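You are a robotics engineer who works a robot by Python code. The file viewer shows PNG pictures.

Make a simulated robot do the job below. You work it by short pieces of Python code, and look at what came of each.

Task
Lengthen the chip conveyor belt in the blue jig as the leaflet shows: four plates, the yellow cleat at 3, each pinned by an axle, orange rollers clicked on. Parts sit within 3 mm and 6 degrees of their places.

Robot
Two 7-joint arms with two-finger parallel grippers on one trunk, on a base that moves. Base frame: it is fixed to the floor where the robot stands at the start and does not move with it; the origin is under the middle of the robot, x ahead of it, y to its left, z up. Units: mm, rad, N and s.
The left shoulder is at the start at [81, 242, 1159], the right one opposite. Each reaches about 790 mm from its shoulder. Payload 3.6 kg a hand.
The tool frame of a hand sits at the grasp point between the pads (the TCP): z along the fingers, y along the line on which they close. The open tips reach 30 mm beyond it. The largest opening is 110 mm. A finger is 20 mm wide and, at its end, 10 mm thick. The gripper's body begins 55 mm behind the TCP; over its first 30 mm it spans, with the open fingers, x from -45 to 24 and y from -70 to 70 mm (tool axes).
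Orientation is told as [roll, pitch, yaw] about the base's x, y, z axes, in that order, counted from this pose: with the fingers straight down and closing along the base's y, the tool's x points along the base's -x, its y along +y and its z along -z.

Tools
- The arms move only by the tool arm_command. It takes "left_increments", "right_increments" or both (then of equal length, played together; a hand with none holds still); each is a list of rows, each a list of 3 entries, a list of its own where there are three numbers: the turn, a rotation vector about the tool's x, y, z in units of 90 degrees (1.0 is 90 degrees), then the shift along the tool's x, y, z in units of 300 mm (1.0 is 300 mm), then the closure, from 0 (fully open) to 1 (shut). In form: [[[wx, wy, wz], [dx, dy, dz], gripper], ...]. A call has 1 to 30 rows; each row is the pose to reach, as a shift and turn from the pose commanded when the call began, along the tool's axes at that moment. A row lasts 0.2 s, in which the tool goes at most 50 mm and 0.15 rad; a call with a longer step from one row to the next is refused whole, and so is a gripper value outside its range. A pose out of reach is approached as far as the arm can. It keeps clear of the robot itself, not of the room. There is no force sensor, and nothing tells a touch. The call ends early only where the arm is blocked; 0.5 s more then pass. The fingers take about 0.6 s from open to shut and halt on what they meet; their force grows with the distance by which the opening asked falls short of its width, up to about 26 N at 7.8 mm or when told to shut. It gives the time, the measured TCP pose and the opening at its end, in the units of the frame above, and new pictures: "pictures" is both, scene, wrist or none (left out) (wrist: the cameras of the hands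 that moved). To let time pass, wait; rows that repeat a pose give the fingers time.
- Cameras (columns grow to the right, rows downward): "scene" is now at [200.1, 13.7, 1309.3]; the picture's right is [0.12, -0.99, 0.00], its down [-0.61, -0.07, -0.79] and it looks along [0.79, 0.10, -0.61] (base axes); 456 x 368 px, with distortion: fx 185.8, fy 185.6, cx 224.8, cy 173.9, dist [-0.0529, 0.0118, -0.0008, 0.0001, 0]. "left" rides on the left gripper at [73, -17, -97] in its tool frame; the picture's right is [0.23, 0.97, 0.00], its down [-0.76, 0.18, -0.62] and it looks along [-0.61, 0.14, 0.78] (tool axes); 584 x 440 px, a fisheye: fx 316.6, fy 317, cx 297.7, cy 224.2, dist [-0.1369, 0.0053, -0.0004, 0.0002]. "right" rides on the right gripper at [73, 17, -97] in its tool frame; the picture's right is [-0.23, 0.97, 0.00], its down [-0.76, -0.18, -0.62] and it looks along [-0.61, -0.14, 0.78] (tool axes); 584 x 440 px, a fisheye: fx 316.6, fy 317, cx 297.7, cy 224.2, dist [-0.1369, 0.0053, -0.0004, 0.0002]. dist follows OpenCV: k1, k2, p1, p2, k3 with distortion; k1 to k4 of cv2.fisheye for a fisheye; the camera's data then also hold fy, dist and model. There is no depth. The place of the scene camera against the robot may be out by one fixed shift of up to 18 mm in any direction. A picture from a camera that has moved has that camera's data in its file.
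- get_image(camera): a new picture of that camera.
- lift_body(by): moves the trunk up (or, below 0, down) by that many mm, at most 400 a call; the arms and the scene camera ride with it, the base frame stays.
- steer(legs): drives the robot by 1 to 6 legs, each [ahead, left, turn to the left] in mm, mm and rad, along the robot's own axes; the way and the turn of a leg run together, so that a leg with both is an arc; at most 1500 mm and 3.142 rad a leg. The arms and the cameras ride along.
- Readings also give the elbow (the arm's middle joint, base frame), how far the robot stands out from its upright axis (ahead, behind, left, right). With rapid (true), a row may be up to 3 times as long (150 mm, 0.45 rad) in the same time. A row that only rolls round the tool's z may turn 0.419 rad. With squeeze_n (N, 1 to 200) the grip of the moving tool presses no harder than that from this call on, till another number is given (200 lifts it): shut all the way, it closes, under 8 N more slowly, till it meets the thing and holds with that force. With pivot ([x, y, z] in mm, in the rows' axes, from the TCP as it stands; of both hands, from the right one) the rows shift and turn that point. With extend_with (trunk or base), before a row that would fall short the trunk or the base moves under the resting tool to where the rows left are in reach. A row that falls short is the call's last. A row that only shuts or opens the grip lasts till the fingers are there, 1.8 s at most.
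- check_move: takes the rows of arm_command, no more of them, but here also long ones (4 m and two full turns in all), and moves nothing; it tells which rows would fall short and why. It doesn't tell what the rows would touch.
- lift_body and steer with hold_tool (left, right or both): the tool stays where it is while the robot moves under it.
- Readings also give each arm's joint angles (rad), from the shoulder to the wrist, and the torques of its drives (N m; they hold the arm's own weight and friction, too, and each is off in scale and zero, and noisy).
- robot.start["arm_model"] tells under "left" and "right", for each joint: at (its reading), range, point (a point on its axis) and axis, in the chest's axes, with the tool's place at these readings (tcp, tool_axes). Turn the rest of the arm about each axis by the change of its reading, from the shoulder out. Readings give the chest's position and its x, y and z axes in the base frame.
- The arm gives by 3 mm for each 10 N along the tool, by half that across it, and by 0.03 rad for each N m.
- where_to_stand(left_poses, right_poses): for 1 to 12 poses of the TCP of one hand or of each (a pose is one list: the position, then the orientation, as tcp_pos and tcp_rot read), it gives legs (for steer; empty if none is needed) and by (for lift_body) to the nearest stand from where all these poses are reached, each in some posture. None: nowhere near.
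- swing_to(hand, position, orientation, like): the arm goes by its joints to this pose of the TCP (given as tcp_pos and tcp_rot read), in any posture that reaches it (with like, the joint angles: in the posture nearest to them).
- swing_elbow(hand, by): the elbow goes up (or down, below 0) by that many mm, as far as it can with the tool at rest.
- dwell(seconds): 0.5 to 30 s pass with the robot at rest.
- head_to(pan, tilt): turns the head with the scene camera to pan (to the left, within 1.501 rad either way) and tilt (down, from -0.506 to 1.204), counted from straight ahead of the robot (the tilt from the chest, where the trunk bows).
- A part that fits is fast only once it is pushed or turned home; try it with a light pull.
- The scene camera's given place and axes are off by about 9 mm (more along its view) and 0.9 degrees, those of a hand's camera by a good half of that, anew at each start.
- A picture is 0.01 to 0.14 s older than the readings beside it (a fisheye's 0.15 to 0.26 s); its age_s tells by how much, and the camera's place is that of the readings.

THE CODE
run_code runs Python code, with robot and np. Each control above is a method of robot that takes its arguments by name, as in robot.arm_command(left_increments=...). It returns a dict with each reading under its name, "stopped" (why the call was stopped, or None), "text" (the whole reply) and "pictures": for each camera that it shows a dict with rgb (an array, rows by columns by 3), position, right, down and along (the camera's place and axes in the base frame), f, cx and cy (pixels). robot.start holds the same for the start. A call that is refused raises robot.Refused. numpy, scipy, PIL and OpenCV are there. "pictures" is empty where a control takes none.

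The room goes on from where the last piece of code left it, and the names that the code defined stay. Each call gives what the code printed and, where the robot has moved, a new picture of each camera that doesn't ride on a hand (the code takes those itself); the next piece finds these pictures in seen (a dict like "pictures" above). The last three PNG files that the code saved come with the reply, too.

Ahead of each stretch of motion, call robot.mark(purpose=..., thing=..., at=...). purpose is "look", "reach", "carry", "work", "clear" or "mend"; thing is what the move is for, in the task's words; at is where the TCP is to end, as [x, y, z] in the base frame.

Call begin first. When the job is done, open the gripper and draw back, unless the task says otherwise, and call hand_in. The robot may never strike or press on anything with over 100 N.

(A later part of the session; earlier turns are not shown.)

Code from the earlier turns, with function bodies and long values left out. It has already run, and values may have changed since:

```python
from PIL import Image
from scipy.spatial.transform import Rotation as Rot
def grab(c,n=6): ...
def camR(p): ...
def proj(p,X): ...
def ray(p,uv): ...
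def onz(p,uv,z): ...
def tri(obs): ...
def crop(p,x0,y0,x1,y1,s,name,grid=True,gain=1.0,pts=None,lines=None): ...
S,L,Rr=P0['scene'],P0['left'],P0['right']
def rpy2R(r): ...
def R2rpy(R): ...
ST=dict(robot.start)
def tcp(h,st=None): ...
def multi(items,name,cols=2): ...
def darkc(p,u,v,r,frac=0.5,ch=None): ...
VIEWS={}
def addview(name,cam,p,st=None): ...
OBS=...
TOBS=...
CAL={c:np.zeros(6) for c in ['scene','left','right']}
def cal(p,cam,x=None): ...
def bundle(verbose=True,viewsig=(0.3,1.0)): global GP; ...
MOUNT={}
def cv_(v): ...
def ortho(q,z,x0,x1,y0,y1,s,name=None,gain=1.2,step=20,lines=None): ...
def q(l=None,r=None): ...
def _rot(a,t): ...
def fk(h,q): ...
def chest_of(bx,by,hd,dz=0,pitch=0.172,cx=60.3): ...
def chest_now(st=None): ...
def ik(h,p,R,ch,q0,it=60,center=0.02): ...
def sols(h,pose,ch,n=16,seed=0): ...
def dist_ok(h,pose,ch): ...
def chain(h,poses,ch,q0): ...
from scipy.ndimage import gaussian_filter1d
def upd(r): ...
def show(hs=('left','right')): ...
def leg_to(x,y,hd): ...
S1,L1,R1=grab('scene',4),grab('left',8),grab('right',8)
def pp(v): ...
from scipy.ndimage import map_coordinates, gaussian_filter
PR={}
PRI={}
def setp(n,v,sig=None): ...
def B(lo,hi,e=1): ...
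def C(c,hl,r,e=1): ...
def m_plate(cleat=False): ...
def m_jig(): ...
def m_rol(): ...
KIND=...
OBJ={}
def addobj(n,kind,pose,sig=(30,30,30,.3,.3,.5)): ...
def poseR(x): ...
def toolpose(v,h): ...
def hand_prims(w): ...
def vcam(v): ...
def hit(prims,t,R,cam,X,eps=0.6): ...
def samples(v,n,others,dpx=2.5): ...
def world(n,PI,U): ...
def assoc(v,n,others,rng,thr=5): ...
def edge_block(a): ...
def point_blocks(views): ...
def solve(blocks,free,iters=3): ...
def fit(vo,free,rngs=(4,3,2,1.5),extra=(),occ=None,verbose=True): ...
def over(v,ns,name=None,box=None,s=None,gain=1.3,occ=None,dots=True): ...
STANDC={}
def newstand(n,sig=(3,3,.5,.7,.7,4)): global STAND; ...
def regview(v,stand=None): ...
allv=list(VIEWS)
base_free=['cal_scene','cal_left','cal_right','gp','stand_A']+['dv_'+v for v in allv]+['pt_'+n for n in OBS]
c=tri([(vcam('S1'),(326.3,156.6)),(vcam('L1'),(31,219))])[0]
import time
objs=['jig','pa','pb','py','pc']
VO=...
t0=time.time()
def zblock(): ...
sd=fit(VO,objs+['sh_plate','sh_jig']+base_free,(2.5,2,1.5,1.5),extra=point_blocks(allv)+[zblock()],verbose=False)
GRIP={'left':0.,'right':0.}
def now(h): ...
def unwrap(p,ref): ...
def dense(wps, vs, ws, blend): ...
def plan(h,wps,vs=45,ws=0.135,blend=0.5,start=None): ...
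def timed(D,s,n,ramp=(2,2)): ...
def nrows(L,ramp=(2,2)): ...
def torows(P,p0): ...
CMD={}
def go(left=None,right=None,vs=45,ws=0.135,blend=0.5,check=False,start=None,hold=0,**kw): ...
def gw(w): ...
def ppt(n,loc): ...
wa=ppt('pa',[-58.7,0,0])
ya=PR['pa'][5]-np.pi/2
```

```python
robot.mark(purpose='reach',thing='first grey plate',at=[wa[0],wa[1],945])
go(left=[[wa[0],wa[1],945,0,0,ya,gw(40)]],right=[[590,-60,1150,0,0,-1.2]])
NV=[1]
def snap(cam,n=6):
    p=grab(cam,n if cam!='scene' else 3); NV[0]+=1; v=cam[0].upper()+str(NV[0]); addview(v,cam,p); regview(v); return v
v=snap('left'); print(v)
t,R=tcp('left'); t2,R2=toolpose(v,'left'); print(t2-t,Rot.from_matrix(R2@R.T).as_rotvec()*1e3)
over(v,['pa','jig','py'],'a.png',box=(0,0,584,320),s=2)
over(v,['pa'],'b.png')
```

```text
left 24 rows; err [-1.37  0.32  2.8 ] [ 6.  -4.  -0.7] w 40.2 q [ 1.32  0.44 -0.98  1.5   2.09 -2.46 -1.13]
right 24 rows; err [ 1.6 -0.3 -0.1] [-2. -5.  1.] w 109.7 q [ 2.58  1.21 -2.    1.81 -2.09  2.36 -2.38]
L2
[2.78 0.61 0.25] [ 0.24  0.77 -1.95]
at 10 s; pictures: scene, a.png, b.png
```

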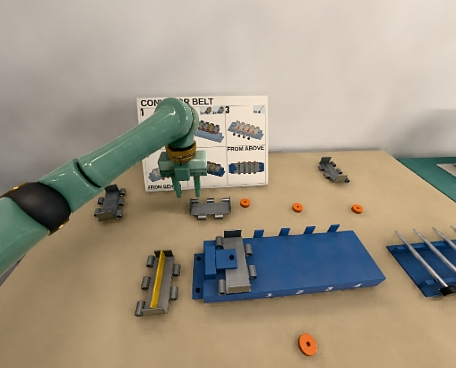

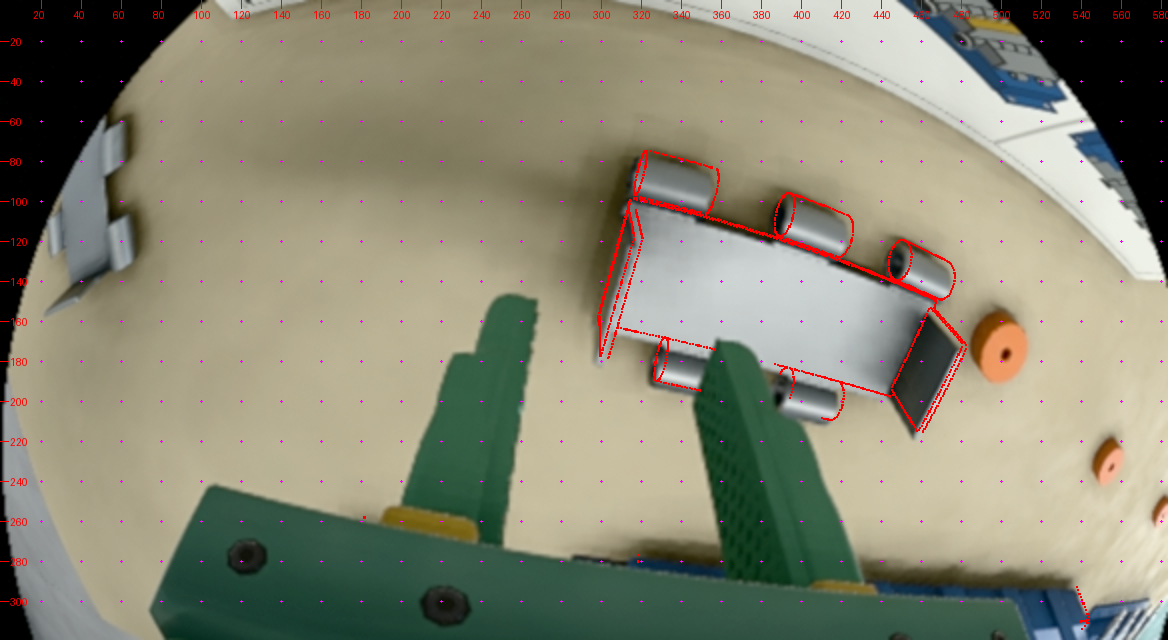

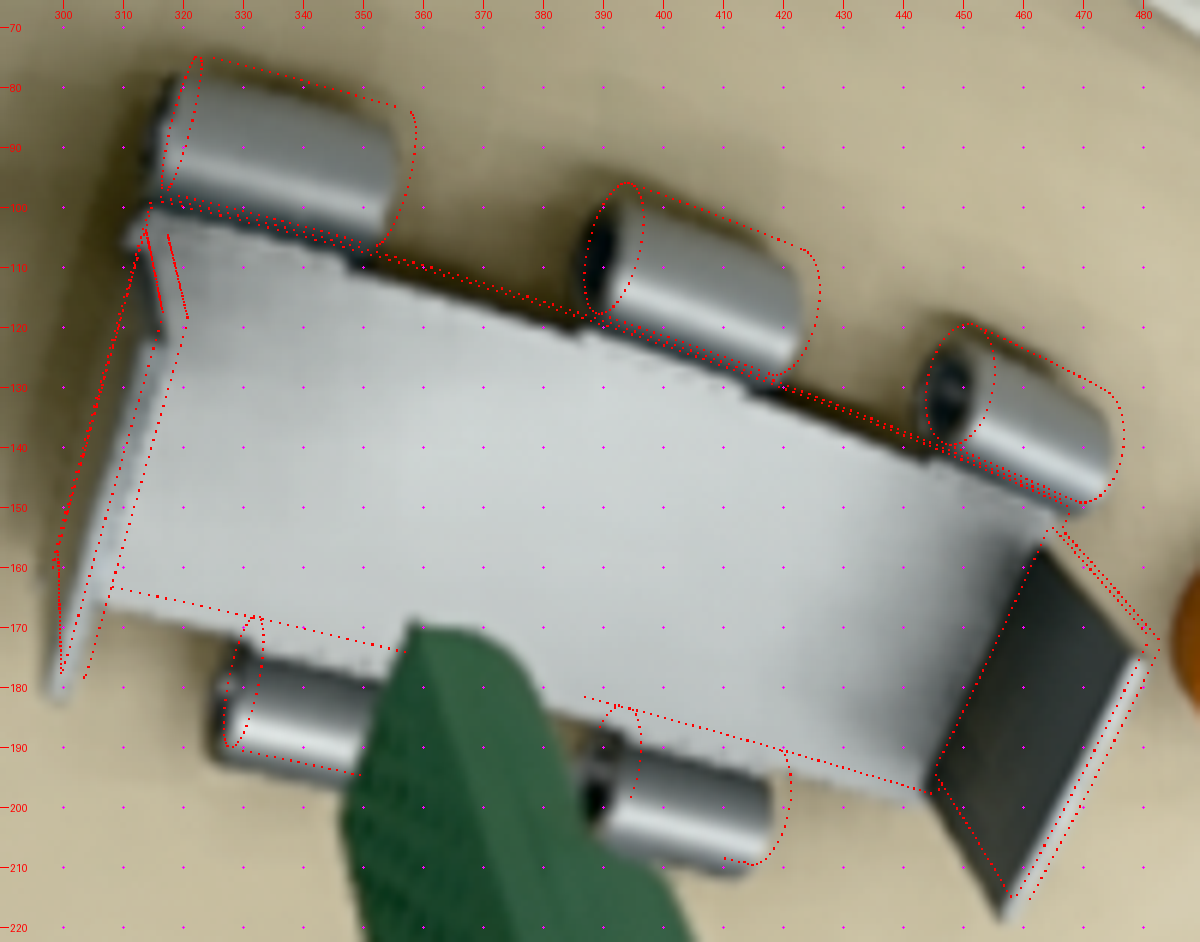

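```python
def mksig(v,s): PRI['dv_'+v]=(np.zeros(6),np.array(s,float))
mksig('L2',[5]*3+[1]*3)
fit({'L2':['pa']},['dv_L2'],(6,4,3,2))
over('L2',['pa'],'b.png')
v=snap('scene'); print(v, VIEWS[v]['p']['position'],S1['position'],VIEWS[v]['p']['along'],S1['along'])
print(ST['text'])
p=robot.get_image(camera='left')['pictures']['left']; print(p['position'],VIEWS['L2']['p']['position'])
c,Rc=chest_now(); f=fk('left',ST['left_joint angles']); print('fk',c+Rc@f[0],R2rpy(Rc@f[1]),toolpose('L2','left')[0],R2rpy(toolpose('L2','left')[1]))
```

```text
fit: L2/pa n644 0.46
dv_L2 [ 1.4  -1.66 -1.61  0.06  1.33  0.18] sd [0.17 0.22 0.2  0.96 0.88 0.71]
S3 [ 429.3  376.7 1309. ] [ 429.   376.8 1309.4] [ 0.79 -0.02 -0.61] [ 0.79 -0.02 -0.61]
time_s: 9.8
left_tcp_pos: [799.4, 471.1, 947.8]
left_tcp_rot: [0.006, -0.004, -3.091]
left_grip_width: 40.2
left_joint angles: [1.316, 0.443, -0.976, 1.499, 2.094, -2.463, -1.126]
left_joint torques: [16.33, 0.49, 6.06, 2.32, 0.03, 0.11, 0.11]
left_elbow: [629.1, 690.7, 1049.9]
right_tcp_pos: [591.6, -60.3, 1149.9]
right_tcp_rot: [-0.002, -0.005, -1.199]
right_grip_width: 109.7
right_joint angles: [2.578, 1.21, -1.998, 1.813, -2.094, 2.358, -2.377]
right_joint torques: [10.48, -7.89, 6.41, -1.18, 0.09, -0.04, -0.19]
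right_elbow: [332.6, -154.8, 1247.8]
left joints allow a turn about the tool's z of: [2.094, -4.887]
right joints allow a turn about the tool's z of: [5.585, -0.698]
trunk travel left (down, up): [-275.0, 488.0]
robot x, y, heading: [227.4, 391.7, -0.14]
stands out: [650.0, 282.0, 432.0, 595.0]
chest position: [289.9, 383.4, 1160.8]
chest axes: [[0.9748, -0.1428, -0.1716], [0.1449, 0.9894, 0.0001], [0.1698, -0.0249, 0.9852]]
head pan, tilt: [0.122, 0.658]
[ 874.3  492.9 1044.8] [ 874.3  492.9 1044.8]
fk [798.76 471.18 946.58] [ 0.   -0.   -3.09] [802.18 471.71 948.05] [ 0.01 -0.   -3.09]
at 10 s; pictures: b.png
```

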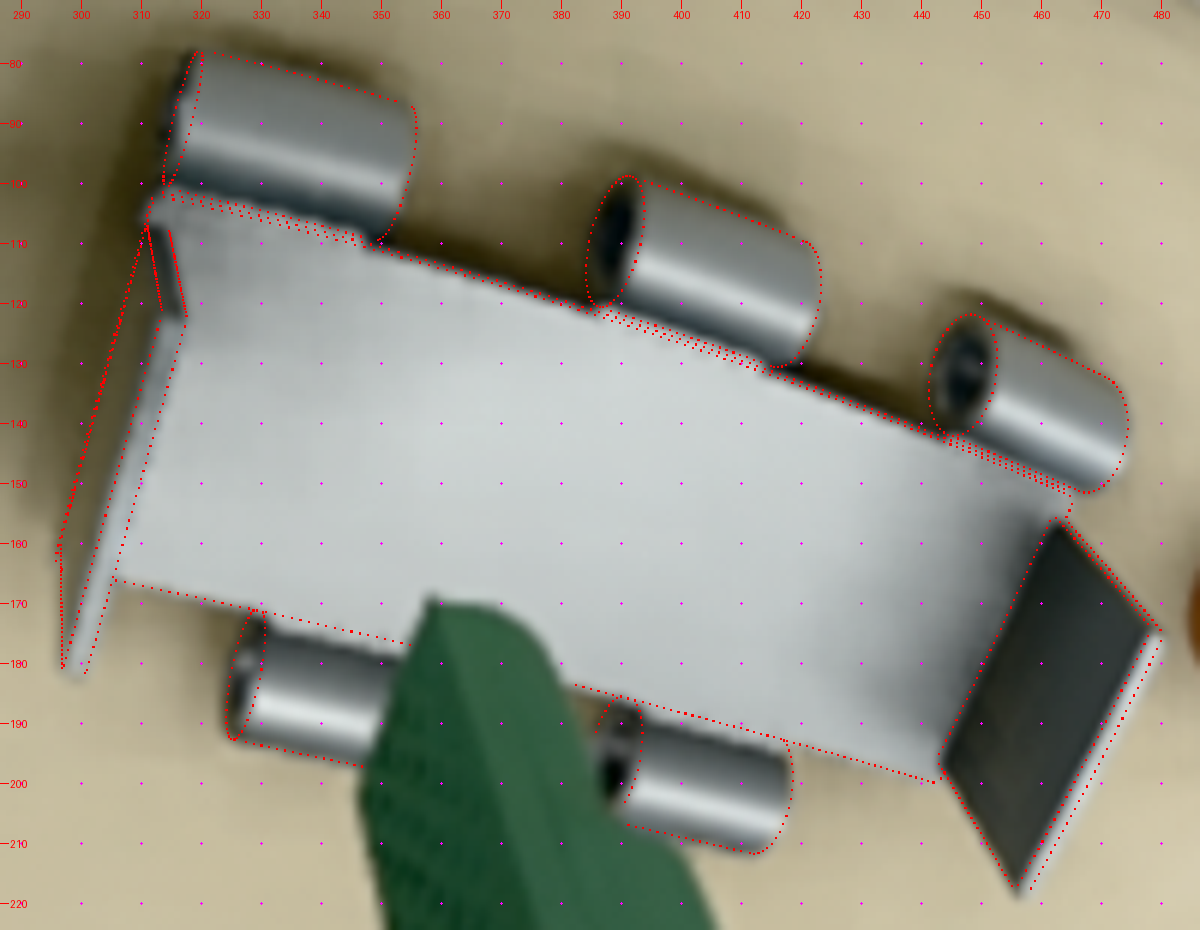

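```python
def truetool(v):
    V=VIEWS[v]; h=V['cam']; t,R=toolpose(v,h); q0=cal(V['p'],h,PR['cal_'+h]); q1=vcam(v)
    dR=camR(q1).T@camR(q0); return q1['position']+dR@(t-q0['position']),dR@R
def tp(v,ref=None):
    t,R=truetool(v); p=np.r_[t,R2rpy(R)]; return p if ref is None else unwrap(p,ref)
wa=ppt('pa',[-59,0,0]); tgt=np.r_[wa[:2],PR['pa'][2]+35,0,0,ya]
s=tp('L2',tgt); print(s,tgt)
robot.mark(purpose='reach',thing='first grey plate',at=tgt[:3].tolist())
go(left=[np.r_[tgt[:2],925,tgt[3:],gw(26)],np.r_[tgt,gw(18)]],start={'left':s},vs=25)
v=snap('left'); mksig(v,[5]*3+[1.5]*3); fit({v:['pa']},['dv_'+v],(6,4,3,2)); print(tp(v,tgt)-tgt, (tp(v,tgt)-tgt)[3:]*1e3)
print('nominal cam tool',toolpose(v,'left')[0],'reading',now('left'))
over(v,['pa'],'b.png',box=(220,60,560,320))
```

```text
[804.92 472.32 947.43   0.01  -0.    -3.09] [800.76 471.08 890.21   0.     0.    -3.09]
left 4 rows; err [-3.96 -0.78 -0.21] [-3.   3.  -0.7] w 17.8 q [ 1.17  0.41 -0.93  1.49  1.88 -2.37 -1.24]
fit: L4/pa n535 1.34
dv_L4 [ 0.32 -0.07  0.84 -0.54 -2.05 -2.13] sd [0.17 0.24 0.21 1.35 1.27 1.07]
[-2.94 -1.59 -0.72 -0.01 -0.    0.  ] [-5.17 -0.99  1.98]
nominal cam tool [798.23 468.24 891.01] reading [796.8  470.3  890.    -0.     0.    -3.09]
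at 12 s; pictures: scene, b.png
```

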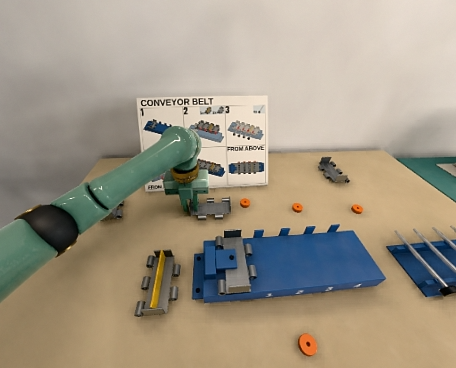

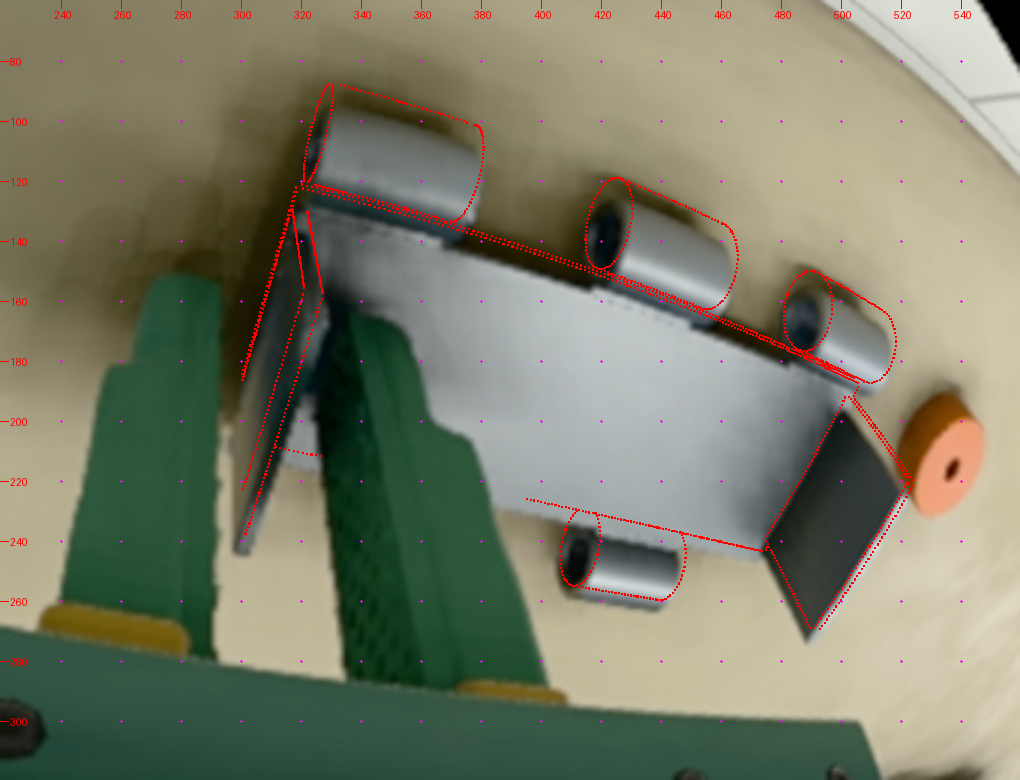

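```python
def gradim(v,sg):
    V=VIEWS[v]; k='g%.1f'%sg
    if k not in V:
        a=V['p']['rgb'].astype(float); gx=gaussian_filter(a,(sg,sg,0),order=(0,1,0)); gy=gaussian_filter(a,(sg,sg,0),order=(1,0,0))
        V[k]=((gx*gx).sum(2),(gx*gy).sum(2),(gy*gy).sum(2))
    return V[k]
def coarse(v,ns,R=(6,6,3),st=1.0,occ=(),sg=1.2):
    q=vcam(v); X=[];N=[]
    for n in ns:
        PI,U,uv,tg=samples(v,n,list(ns)+list(occ),4); X.append(world(n,PI,U)); N.append(np.c_[-tg[:,1],tg[:,0]])
    X=np.vstack(X);N=np.vstack(N); u0=proj(q,X); J=np.stack([proj(q,X+e)-u0 for e in np.eye(3)],-1)
    G=np.stack(np.meshgrid(*[np.arange(-r,r+.01,st) for r in R],indexing='ij'),-1).reshape(-1,3)
    uv=u0[None]+np.einsum('nij,gj->gni',J,G); A=[map_coordinates(a,[uv[...,1],uv[...,0]],order=1,mode='nearest') for a in gradim(v,sg)]
    e=np.sqrt(np.maximum(A[0]*N[:,0]**2+2*A[1]*N[:,0]*N[:,1]+A[2]*N[:,1]**2,0)); sc=np.minimum(e,25).mean(1)
    return G[sc.argmax()],sc.max()
def locview(v,ns,R=(6,6,3),occ=(),verbose=True,rs=1.5):
    mksig(v,[5]*3+[rs]*3); PR['dv_'+v][:]=0
    d,sc=coarse(v,ns,R,occ=occ); PR['dv_'+v][:3]=-camR(VIEWS[v]['p'])@d
    fit({v:list(ns)},['dv_'+v],(3,2,1.5),occ=occ,verbose=verbose)
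def locobj(v,n,R=(6,6,3),occ=(),verbose=True):
    d,sc=coarse(v,[n],R,occ=occ); PR[n][:3]+=d
    fit({v:[n]},[n],(3,2,1.5),occ=occ,verbose=verbose)
locview(v,['pa']); print(tp(v,tgt)-tgt, (tp(v,tgt)-tgt)[3:]*1e3)
over(v,['pa'],'b.png',box=(220,60,560,320))
```

```text
fit: L4/pa n734 0.46
dv_L4 [-0.75 -2.49 -1.57  1.73  2.37  1.29] sd [0.14 0.21 0.18 1.24 1.07 0.75]
[ 0.37 -0.08 -0.47 -0.    0.    0.  ] [-0.25  2.49  2.05]
at 12 s; pictures: b.png
```

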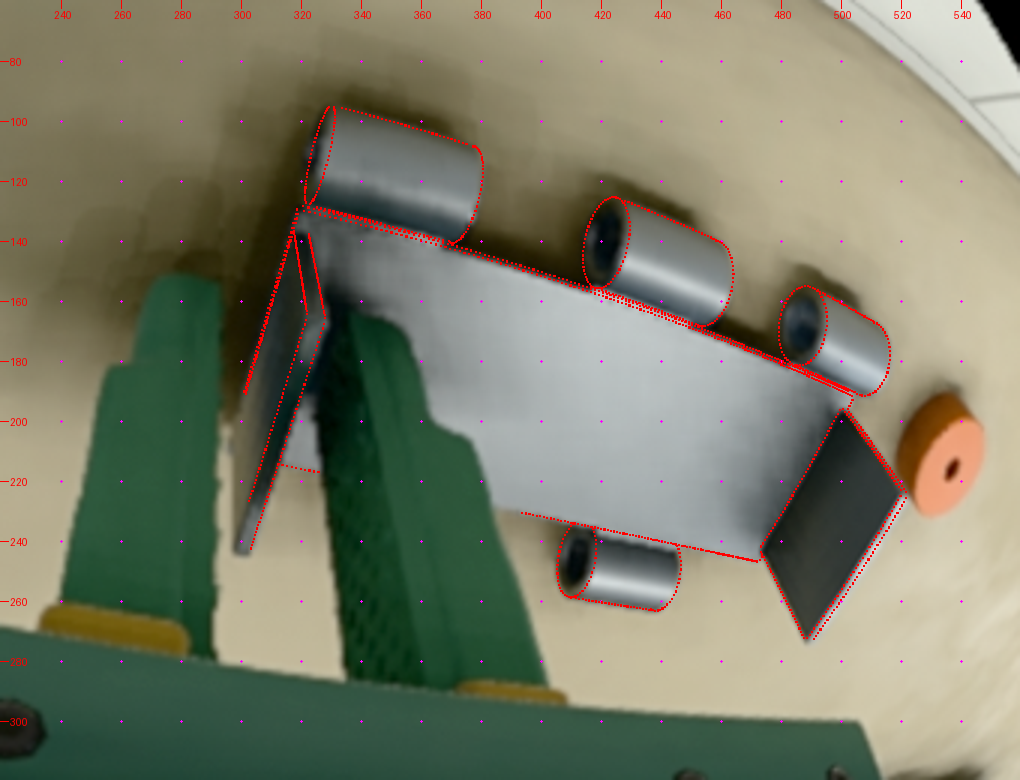

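```python
def grip(h,g,**kw):
    r=upd(robot.arm_command(**{h+'_increments':[[[0,0,0],[0,0,0],g]]},**kw)); GRIP[h]=g; print('width',ST[h+'_grip_width'])
grip('left',1.0)
robot.mark(purpose='carry',thing='first grey plate',at=[tgt[0],tgt[1],950])
go(left=[np.r_[tgt[:2],950,tgt[3:]]],start={'left':tgt},vs=25)
v=snap('left')
def held(v,n,rel,R=(3,3,3),occ=(),verbose=True):
    # rel: (t,R) of the object in the tool frame; refit in view v
    t,Rt=truetool(v); setp(n,np.r_[t+Rt@rel[0],Rot.from_matrix(Rt@rel[1]).as_euler('xyz')],[10,10,10,.1,.1,.1])
    locobj(v,n,R,occ,verbose)
    to,Ro=poseR(PR[n]); return Rt.T@(to-t),Rt.T@Ro
def relof(n,p): to,Ro=poseR(PR[n]); Rt=rpy2R(p[3:]); return Rt.T@(to-p[:3]),Rt.T@Ro
rel0=relof('pa',tgt); rel=held(v,'pa',rel0,(2,2,5))
def prel(a,b): print('rel',a[0],'change',a[0]-b[0],'rot(obj axes) deg',np.degrees(Rot.from_matrix(b[1].T@a[1]).as_rotvec()))
prel(rel,rel0)
over(v,['pa'],'b.png',box=(220,60,560,320))
```

```text
width 2.8
left 4 rows; err [-4.46  0.72 -0.9 ] [-7.   2.  -1.7] w 2.8 q [ 1.32  0.45 -0.99  1.52  2.11 -2.47 -1.1 ]
fit: L5/pa n732 0.45
pa [800.52 414.35 913.03] deg [ -0.86   0.42 -87.11] sd [0.07 0.09 0.15] [0.11 0.12 0.05]
rel [-0.12 58.91 35.41] change [-0.12 -0.09  0.41] rot(obj axes) deg [-0.83  0.11 -0.11]
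at 14 s; pictures: scene, b.png
```

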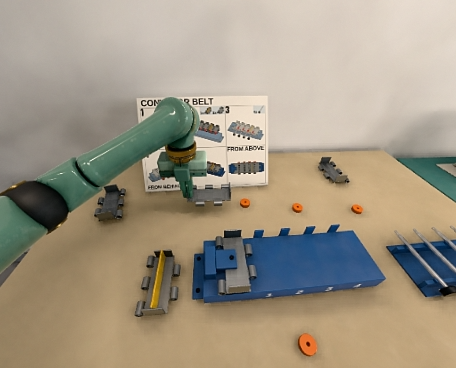

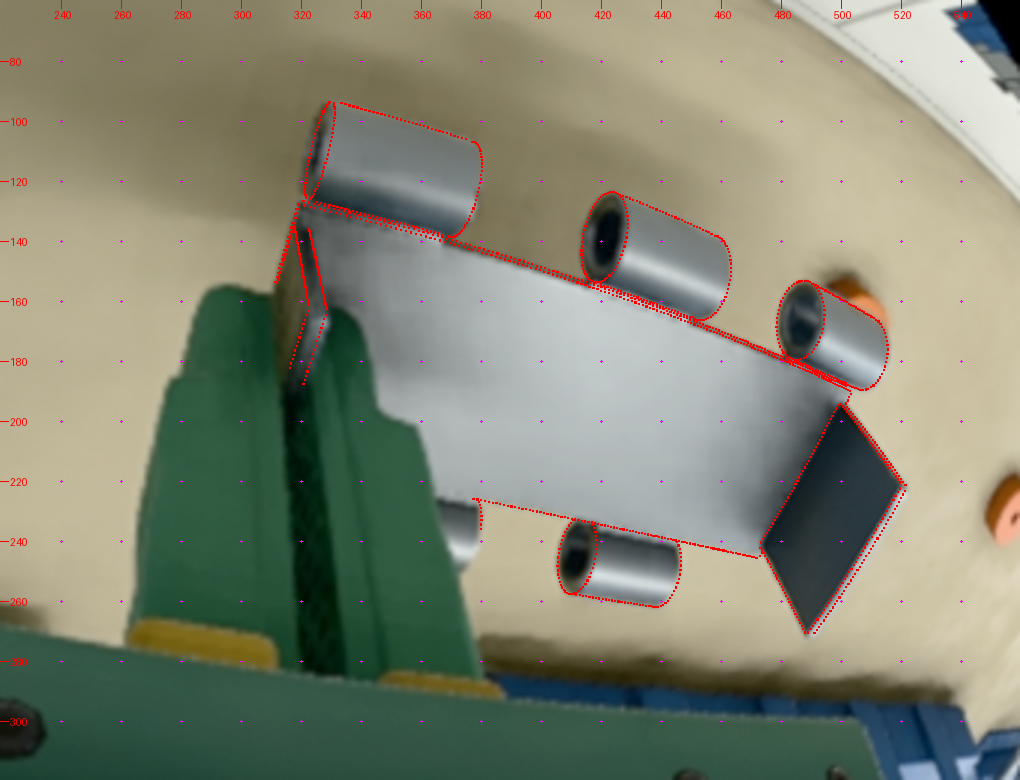

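```python
def slot(k,off=(0,0,0),ref='jig'):
    t,R=poseR(PR[ref]); Rz=Rot.from_euler('z',PR[ref][5]).as_matrix(); return t+Rz@(np.array([0,-63.5*k,0])+off),Rz
def toolfor(obj,rel,ref):
    Rt=obj[1]@rel[1].T; return unwrap(np.r_[obj[0]-Rt@rel[0],R2rpy(Rt)],ref)
s=tp(v,tgt)
T=toolfor(slot(1,(0,-6,26)),rel,[0,0,0,0,0,-1.5]); print(s,T)
wps=[np.r_[s[0]-15,s[1]-10,1000,0,0,s[5]+.1],np.r_[T[0]+8,T[1]-5,1003,T[3:5],T[5]-.05],T]
P=go(left=wps,start={'left':s},check=True)
robot.mark(purpose='carry',thing='first grey plate',at=T[:3].tolist())
go(left=wps,start={'left':s})
v=snap('left')
t,Rt=truetool(v); setp('pa',np.r_[t+Rt@rel[0],Rot.from_matrix(Rt@rel[1]).as_euler('xyz')])
locview(v,['jig'],occ=['pa'])
rel2=held(v,'pa',rel,(1,1,1),occ=['jig']); prel(rel2,rel); rel=rel2
def inslot(n,k,ref='jig'):
    t,R=slot(k,ref=ref); to,Ro=poseR(PR[n]); print(n,'vs place',k,R.T@(to-t),'deg',np.degrees(Rot.from_matrix(R.T@Ro).as_rotvec()))
inslot('pa',1)
over(v,['pa','jig'],'b.png',box=(200,0,584,320))
```

```text
[797.61 473.   948.75  -0.01  -0.    -3.09] [562.43 277.7  961.26   0.     0.01  -1.51]
left 14 rows: every row is in reach
left 14 rows; err [-1.83 -3.   -1.96] [-1.1  0.6  3.2] w 2.8 q [ 1.79  0.   -1.64  1.85  2.17 -1.82  1.05]
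fit: L6/jig n697 0.28
dv_L6 [ 2.37  3.45 -2.49  1.24 -0.71  3.73] sd [0.15 0.21 0.19 1.18 0.96 0.81]
fit: L6/pa n713 0.46
pa [622.69 278.59 927.27] deg [-0.02  0.26  3.14] sd [0.09 0.07 0.15] [0.11 0.11 0.05]
rel [ 0.06 58.59 34.83] change [ 0.18 -0.32 -0.58] rot(obj axes) deg [ 0.09  0.3  -0.06]
pa vs place 1 [ 1.24 -8.99 27.3 ] deg [-0.02  0.26 -0.1 ]
at 17 s; pictures: scene, b.png
```

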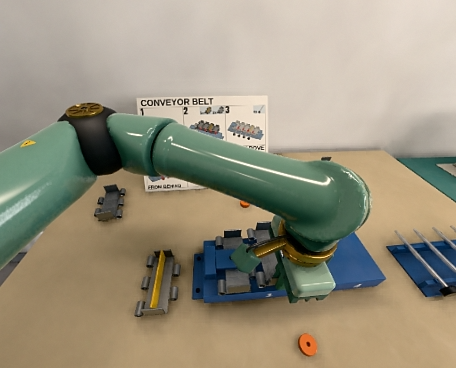

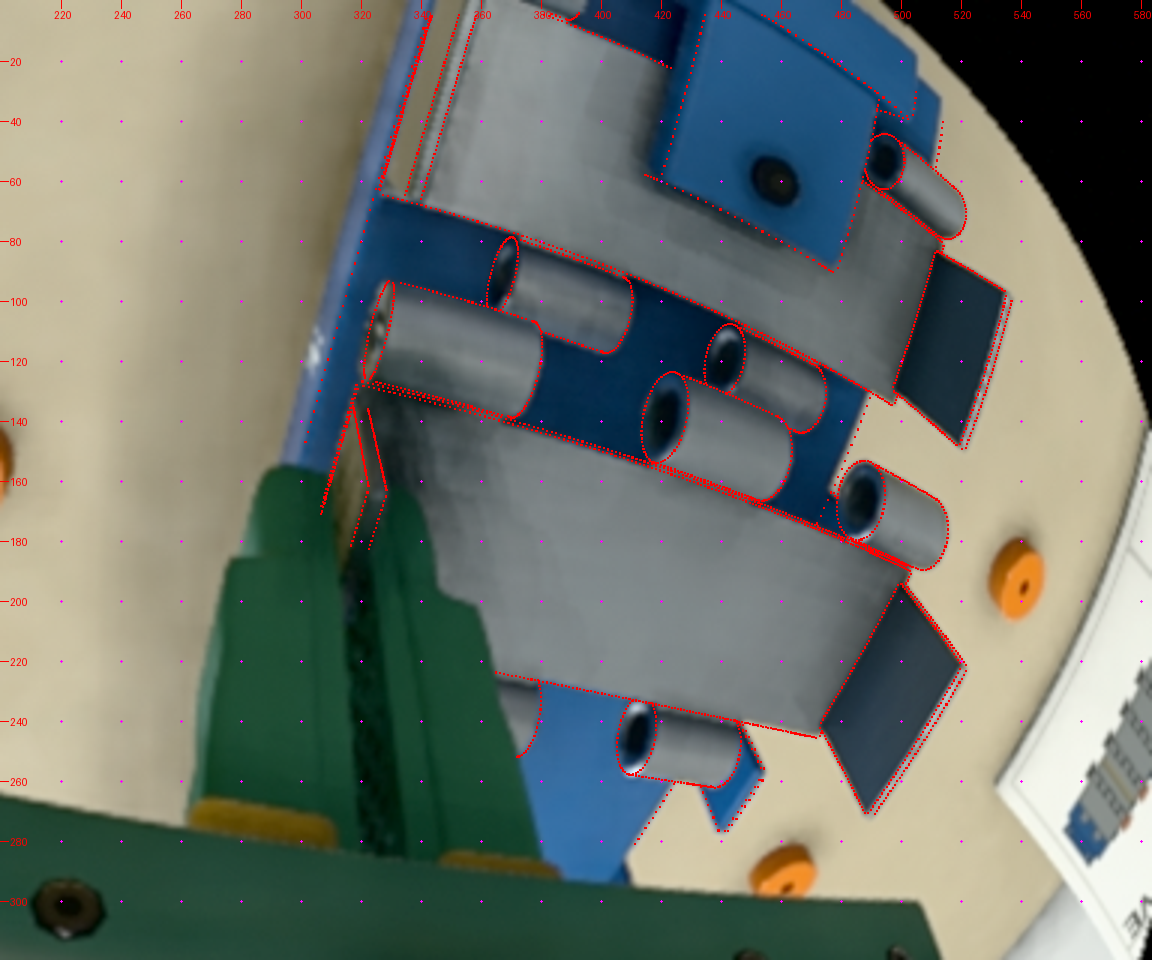

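```python
addobj('pa0','plate',[803.79,412.16,855.21,0,0,np.radians(-87.06)],[30,30,5,.002,.002,.3])
VO={'S0':['jig','pa0','pb','py'],'L0':['jig','pa0','py'],'R0':['jig','pa0'],'S1':['jig','pa0','pb','py','pc'],'L1':['jig','pa0','pb'],'R1':['jig','pa0','pb','py','pc'],'L2':['pa0'],'L4':['pa0'],'L6':['jig','pa']}
for w in VO: mksig(w,[1]*3+[1.2]*3)
def zblock(): return (lambda:np.array([PR[n][2]-PR['pa0'][2] for n in('pb','py','pc')])/0.2,['pa0','pb','py','pc'],5.)
setp('pa',PR['pa'],[10,10,10,.1,.1,.1])
PR['sh_jig'][3:5]=[61,65]
fr=['jig','pa0','pa','pb','py','pc','sh_plate','sh_jig']+base_free+['dv_L2','dv_L4','dv_L6']
sd=fit(VO,fr,(2.5,2,1.5,1.5),extra=point_blocks(allv)+[zblock()])
inslot('pa',1)
over('L6',['pa','jig'],'b.png',box=(390,130,540,300))
```

```text
fit: S0/jig n230 0.23 S0/pa0 n108 0.44 S0/pb n94 0.28 S0/py n122 0.36 L0/jig n533 0.25 L0/pa0 n227 0.43 L0/py n384 0.38 R0/jig n325 0.23 R0/pa0 n122 0.33 S1/jig n343 0.21 S1/pa0 n145 0.29 S1/pb n162 0.25 S1/py n284 0.21 S1/pc n126 0.35 L1/jig n232 0.54 L1/pa0 n308 0.28 L1/pb n361 0.27 R1/jig n594 0.25 R1/pa0 n243 0.41 R1/pb n228 0.41 R1/py n278 0.43 R1/pc n160 0.49 L2/pa0 n625 0.38 L4/pa0 n727 0.42 L6/jig n696 0.26 L6/pa n711 0.48
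jig [616.03 351.27 900.09] deg [0.11 0.05 3.28] sd [0.79 0.74 0.66] [0.07 0.08 0.08]
pa0 [801.8  412.36 855.33] deg [  0.01   0.12 -87.14] sd [0.92 0.87 0.72] [0.08 0.07 0.1 ]
pa [621.72 278.95 926.85] deg [0.11 0.15 3.24] sd [0.78 0.73 0.68] [0.14 0.13 0.1 ]
pb [816.86 724.28 855.31] deg [ -0.01   0.1  196.26] sd [1.1  1.08 0.75] [0.11 0.11 0.15]
py [592.45 513.23 855.4 ] deg [-0.02 -0.02  3.1 ] sd [0.84 0.84 0.73] [0.11 0.11 0.14]
pc [979.53 -46.85 855.34] deg [ -0.02   0.03 182.91] sd [1.27 1.17 0.75] [0.11 0.11 0.36]
sh_plate [63.49 59.9  22.73  1.09 -0.49  7.88 11.28 24.12 19.45  2.3  29.41  1.14 37.01] sd [0.07 0.08 0.04 0.07 0.17 0.03 0.03 0.04 0.05 0.04 0.13 0.14 0.53]
sh_jig [  59.6    67.56 -310.03   62.23   63.53   10.98   17.73   42.2    62.6    29.18   17.93   -1.96   19.55   17.84] sd [0.1  0.25 0.45 0.26 0.39 0.12 0.58 0.15 0.26 0.29 0.38 0.13 0.1  0.19]
cal_scene [ -4.98  16.04  12.97 -19.82   4.37 -12.12] sd [0.57 0.57 0.51 1.56 1.3  1.05]
cal_left [-5.9   1.79  3.17  4.29  4.09  1.58] sd [0.15 0.26 0.31 1.2  1.02 0.88]
cal_right [ 1.49 -1.16  1.51 -3.26  2.26  8.87] sd [0.15 0.27 0.32 1.4  1.08 0.9 ]
gp [ 22.17  24.96  45.45 -62.52   9.55  29.9 ] sd [0.27 0.13 0.22 0.37 0.08 0.29]
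stand_A [ 0.22  0.39 -0.17 -0.46  0.28  0.77] sd [1.04 1.06 0.43 0.59 0.58 1.05]
dv_S0 [ 0.63 -0.31 -0.16  0.02  0.66  0.05] sd [0.72 0.71 0.7  1.02 0.95 0.94]
dv_L0 [ 0.24  0.44 -1.11 -0.27  0.19 -0.4 ] sd [0.71 0.66 0.6  0.98 0.99 0.89]
dv_R0 [ 0.47  0.1   0.1  -0.5   0.43  0.67] sd [0.71 0.72 0.68 1.02 0.99 0.91]
dv_S1 [ 1.87  0.12  0.16 -0.31  1.23  0.55] sd [0.59 0.59 0.62 1.04 0.96 0.93]
dv_L1 [ 0.43 -1.38 -0.81  0.19  0.09 -1.18] sd [0.64 0.64 0.56 1.04 0.99 0.86]
dv_R1 [ 0.82 -1.35  0.86  0.64  0.3  -0.41] sd [0.54 0.55 0.5  1.   0.96 0.88]
dv_L2 [ 0.71 -0.45  0.89 -0.38  0.77 -0.14] sd [0.5  0.55 0.5  1.12 1.04 0.96]
dv_L4 [-1.22 -1.26  0.28  0.58  0.17  0.24] sd [0.48 0.55 0.48 1.1  1.04 0.95]
dv_L6 [ 1.35  2.28 -2.29  0.1  -0.72  1.87] sd [0.5  0.48 0.47 1.08 1.01 0.95]
pa vs place 1 [ 1.55 -9.03 26.77] deg [ 0.11  0.15 -0.04]
at 17 s; pictures: b.png
```

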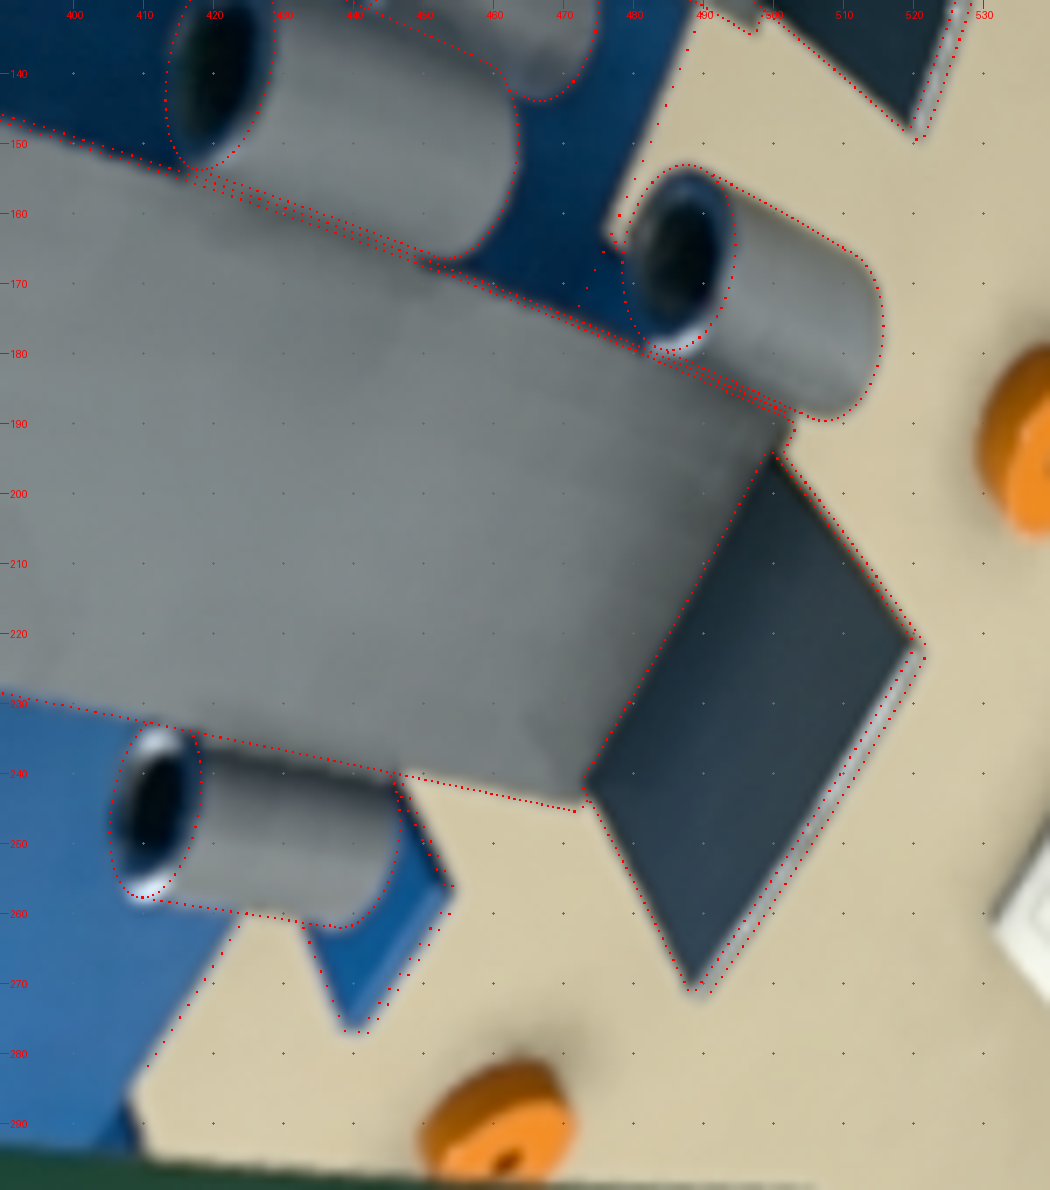

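```python
PR['sh_jig'][3:5]=[60.5,63.2]
def relnow(v,n):
    t,Rt=truetool(v); to,Ro=poseR(PR[n]); return Rt.T@(to-t),Rt.T@Ro
rel=relnow('L6','pa')
def look(h,n,fixed,R=(5,5,4),fitheld=True,verbose=False):
    global rel,v
    v=snap(h); t,Rt=truetool(v); setp(n,np.r_[t+Rt@rel[0],Rot.from_matrix(Rt@rel[1]).as_euler('xyz')])
    locview(v,fixed,R=R,occ=[n],verbose=verbose)
    t,Rt=truetool(v); setp(n,np.r_[t+Rt@rel[0],Rot.from_matrix(Rt@rel[1]).as_euler('xyz')])
    fit({v:fixed},['dv_'+v],(1.5,),occ=[n],verbose=True)
    if fitheld:
        r2=held(v,n,rel,(1,1,1),occ=fixed,verbose=False); prel(r2,rel); rel=r2
    return v
def place(h,k,offs,vs=15,ref='jig',**kw):
    s=tp(v,CMD[h]); W=[toolfor(slot(k,o,ref),rel,s) for o in offs]; go(**{h:W},start={h:s},vs=vs,**kw); return W[-1]
place('left',1,[(-1.8,-9,21),(-1.2,-8.5,15.5)],vs=8)
look('left','pa',['jig']); inslot('pa',1)
over(v,['pa','jig'],'b.png',box=(280,20,560,300))
```

```text
left 3 rows; err [-2.76  0.21 -0.61] [4.1 2.3 0.4] w 2.8 q [ 1.77  0.   -1.66  1.86  2.14 -1.81  1.06]
fit: L7/jig n710 0.34
dv_L7 [-0.99  1.01  0.04 -0.93  1.    3.35] sd [0.11 0.21 0.19 1.19 0.92 0.82]
rel [ 0.05 58.69 34.89] change [-0.03  0.05 -0.01] rot(obj axes) deg [-0.09  0.1   0.07]
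pa vs place 1 [-3.37 -7.98 15.08] deg [ 0.03 -0.24  0.09]
at 18 s; pictures: scene, b.png
```

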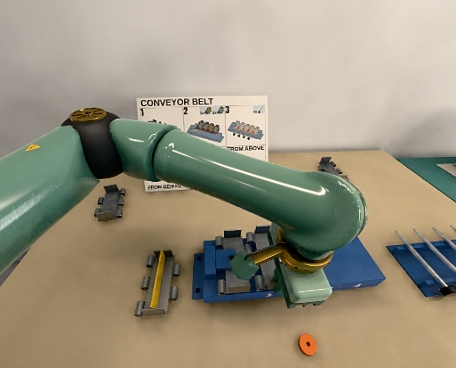

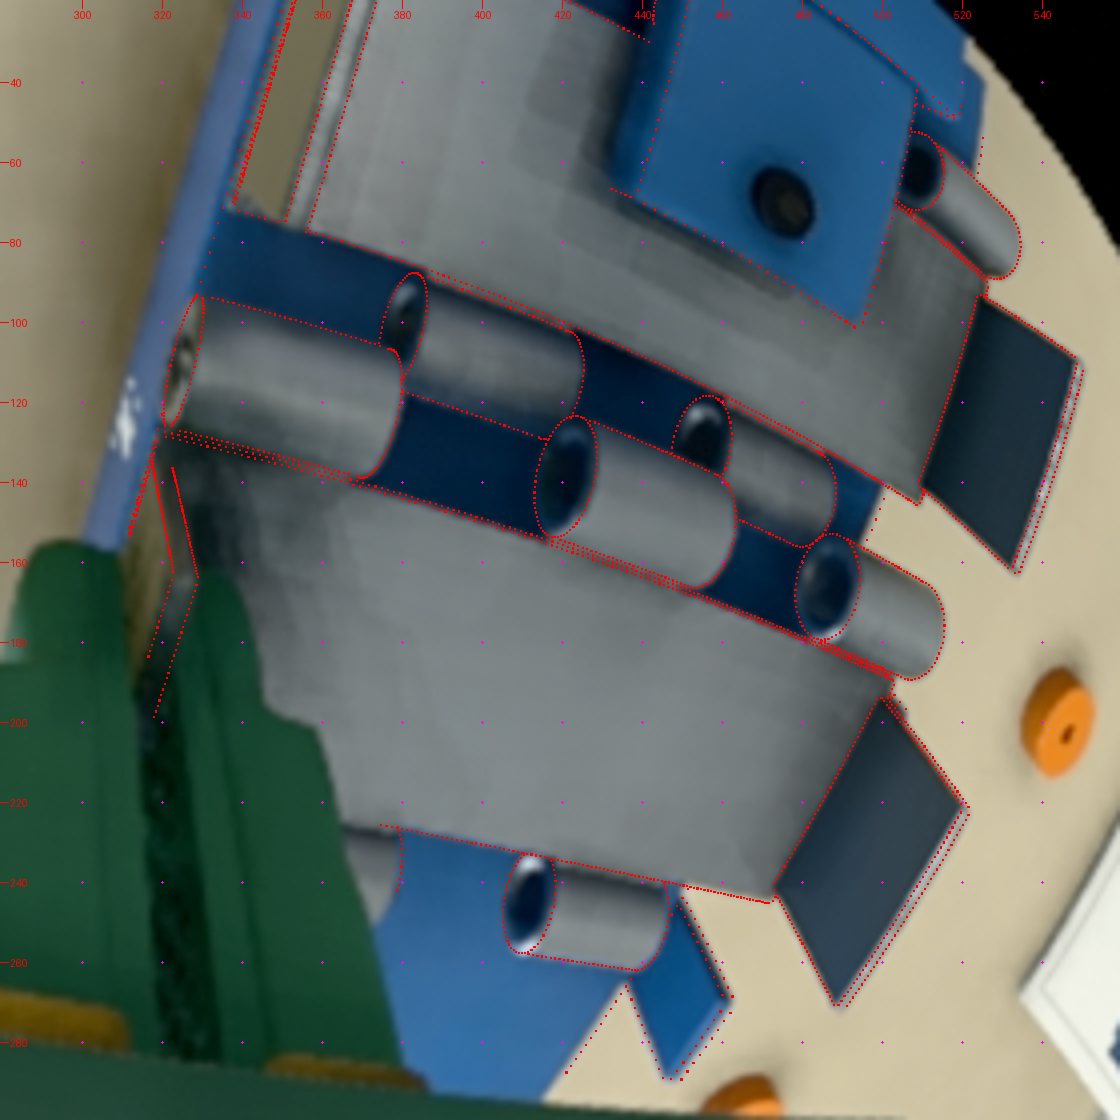

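```python
place('left',1,[(-0.3,-8,15),(-0.3,-4,3)],vs=5,blend=0.25)
look('left','pa',['jig']); inslot('pa',1)
over(v,['pa','jig'],'b.png',box=(280,20,560,300))
```

```text
left 5 rows; err [-0.59  0.13 -1.49] [1.4 0.6 1.6] w 2.8 q [ 1.73  0.02 -1.66  1.87  2.1  -1.82  1.06]
fit: L8/jig n832 0.44
dv_L8 [-2.25 -2.14 -0.63 -2.66  2.58  4.92] sd [0.09 0.15 0.16 1.01 0.87 0.69]
rel [ 0.08 58.63 34.86] change [ 0.03 -0.06 -0.03] rot(obj axes) deg [ 0.03 -0.09  0.01]
pa vs place 1 [-0.76 -2.81  1.42] deg [-0.08 -0.51  0.08]
at 19 s; pictures: scene, b.png
```

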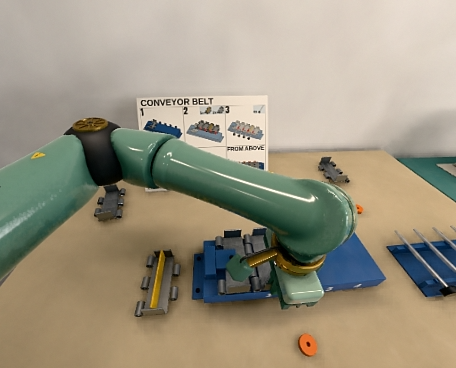

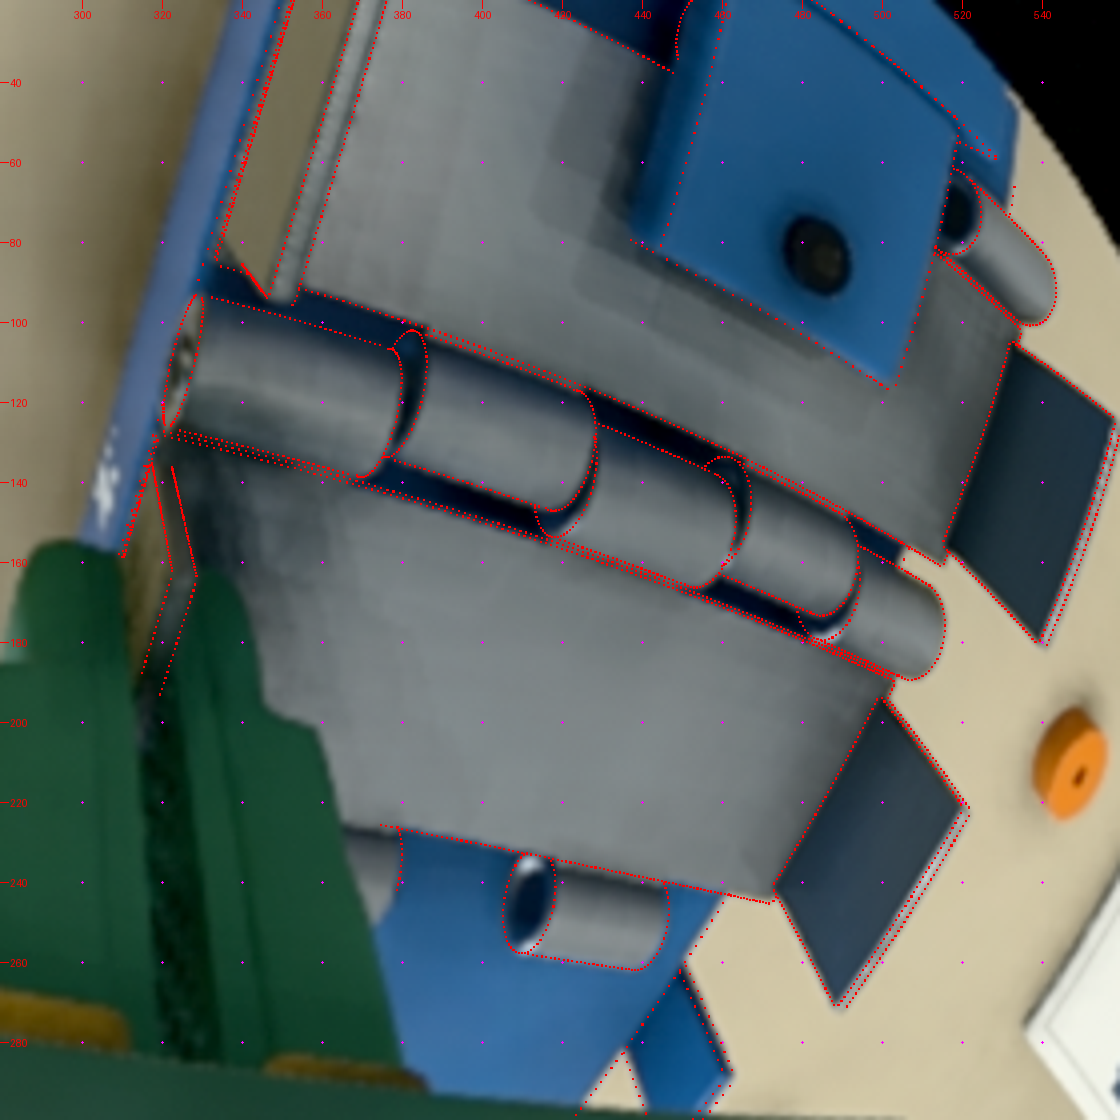

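```python
place('left',1,[(-0.2,0,0.1)],vs=3)
look('left','pa',['jig']); inslot('pa',1)
over(v,['pa','jig'],'b.png',box=(280,20,560,300),dots=False)
```

```text
left 3 rows; err [ 0.42 -0.27  1.04] [-2.9  0.2  0.8] w 2.8 q [ 1.72  0.03 -1.66  1.88  2.1  -1.82  1.05]
fit: L9/jig n838 0.45
dv_L9 [-1.64 -0.43  0.09 -2.59  2.81  4.54] sd [0.09 0.16 0.15 1.05 0.87 0.69]
rel [ 1.75 57.33 33.27] change [ 1.67 -1.3  -1.59] rot(obj axes) deg [-0.65  0.54 -0.77]
pa vs place 1 [-1.05  0.79  1.98] deg [-0.85  0.3  -0.66]
at 20 s; pictures: scene, b.png
```

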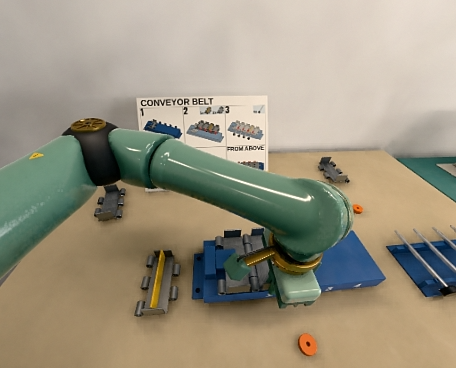

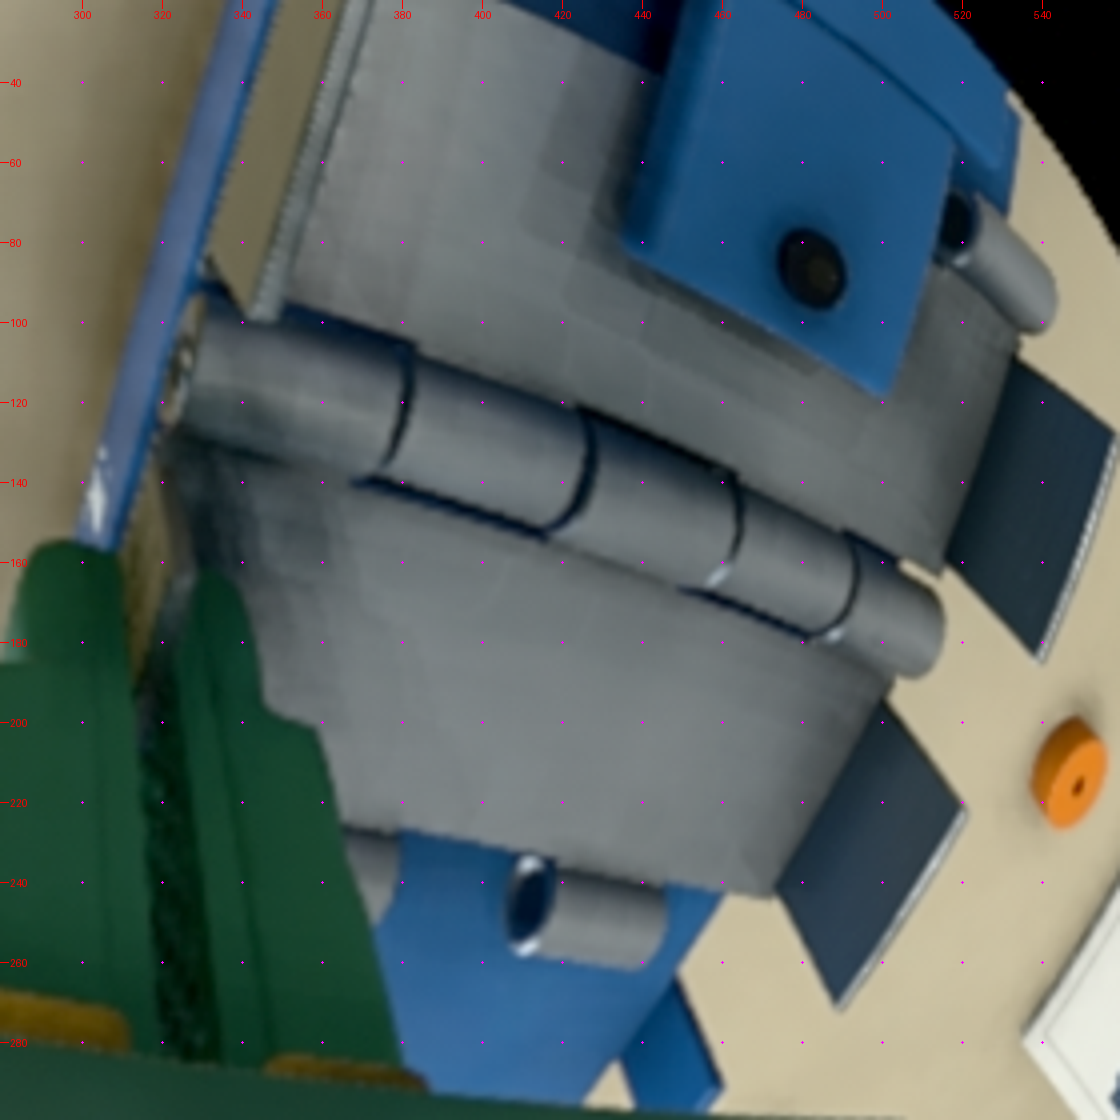

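```python
rel=(np.array([0.08,58.63,34.86]),rel[1]@Rot.from_rotvec(np.radians([-0.65,0.54,-0.77])).as_matrix().T)
r2=held(v,'pa',rel,(0,0,0),occ=['jig']); prel(r2,rel); rel=r2
fit({v:['jig']},['dv_'+v],(2,1.5),occ=['pa']); r2=held(v,'pa',rel,(0,0,0),occ=['jig'],verbose=False); rel=r2
inslot('pa',1)
def look(h,n,fixed,R=(5,5,4),fitheld=True,verbose=False,HR=(0,0,0)):
    global rel,v
    v=snap(h); t,Rt=truetool(v); setp(n,np.r_[t+Rt@rel[0],Rot.from_matrix(Rt@rel[1]).as_euler('xyz')])
    locview(v,fixed,R=R,occ=[n],verbose=verbose)
    t,Rt=truetool(v); setp(n,np.r_[t+Rt@rel[0],Rot.from_matrix(Rt@rel[1]).as_euler('xyz')])
    fit({v:fixed},['dv_'+v],(1.5,),occ=[n],verbose=True)
    if fitheld:
        r2=held(v,n,rel,HR,occ=fixed,verbose=False); prel(r2,rel); rel=r2
    return v
over(v,['pa','jig'],'b.png',box=(280,20,560,300))
```

```text
fit: L9/pa n679 0.50
pa [619.97 287.03 900.41] deg [-0.34 -0.25  3.35] sd [0.1  0.08 0.15] [0.12 0.11 0.06]
rel [ 0.09 58.62 34.93] change [ 0.01 -0.01  0.07] rot(obj axes) deg [-0.14 -0.01 -0.04]
fit: L9/jig n841 0.45
dv_L9 [-1.63 -0.45  0.09 -2.65  2.7   4.55] sd [0.09 0.15 0.15 1.04 0.87 0.69]
pa vs place 1 [ 0.28 -0.86  0.29] deg [-0.37 -0.26  0.06]
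at 20 s; pictures: b.png
```

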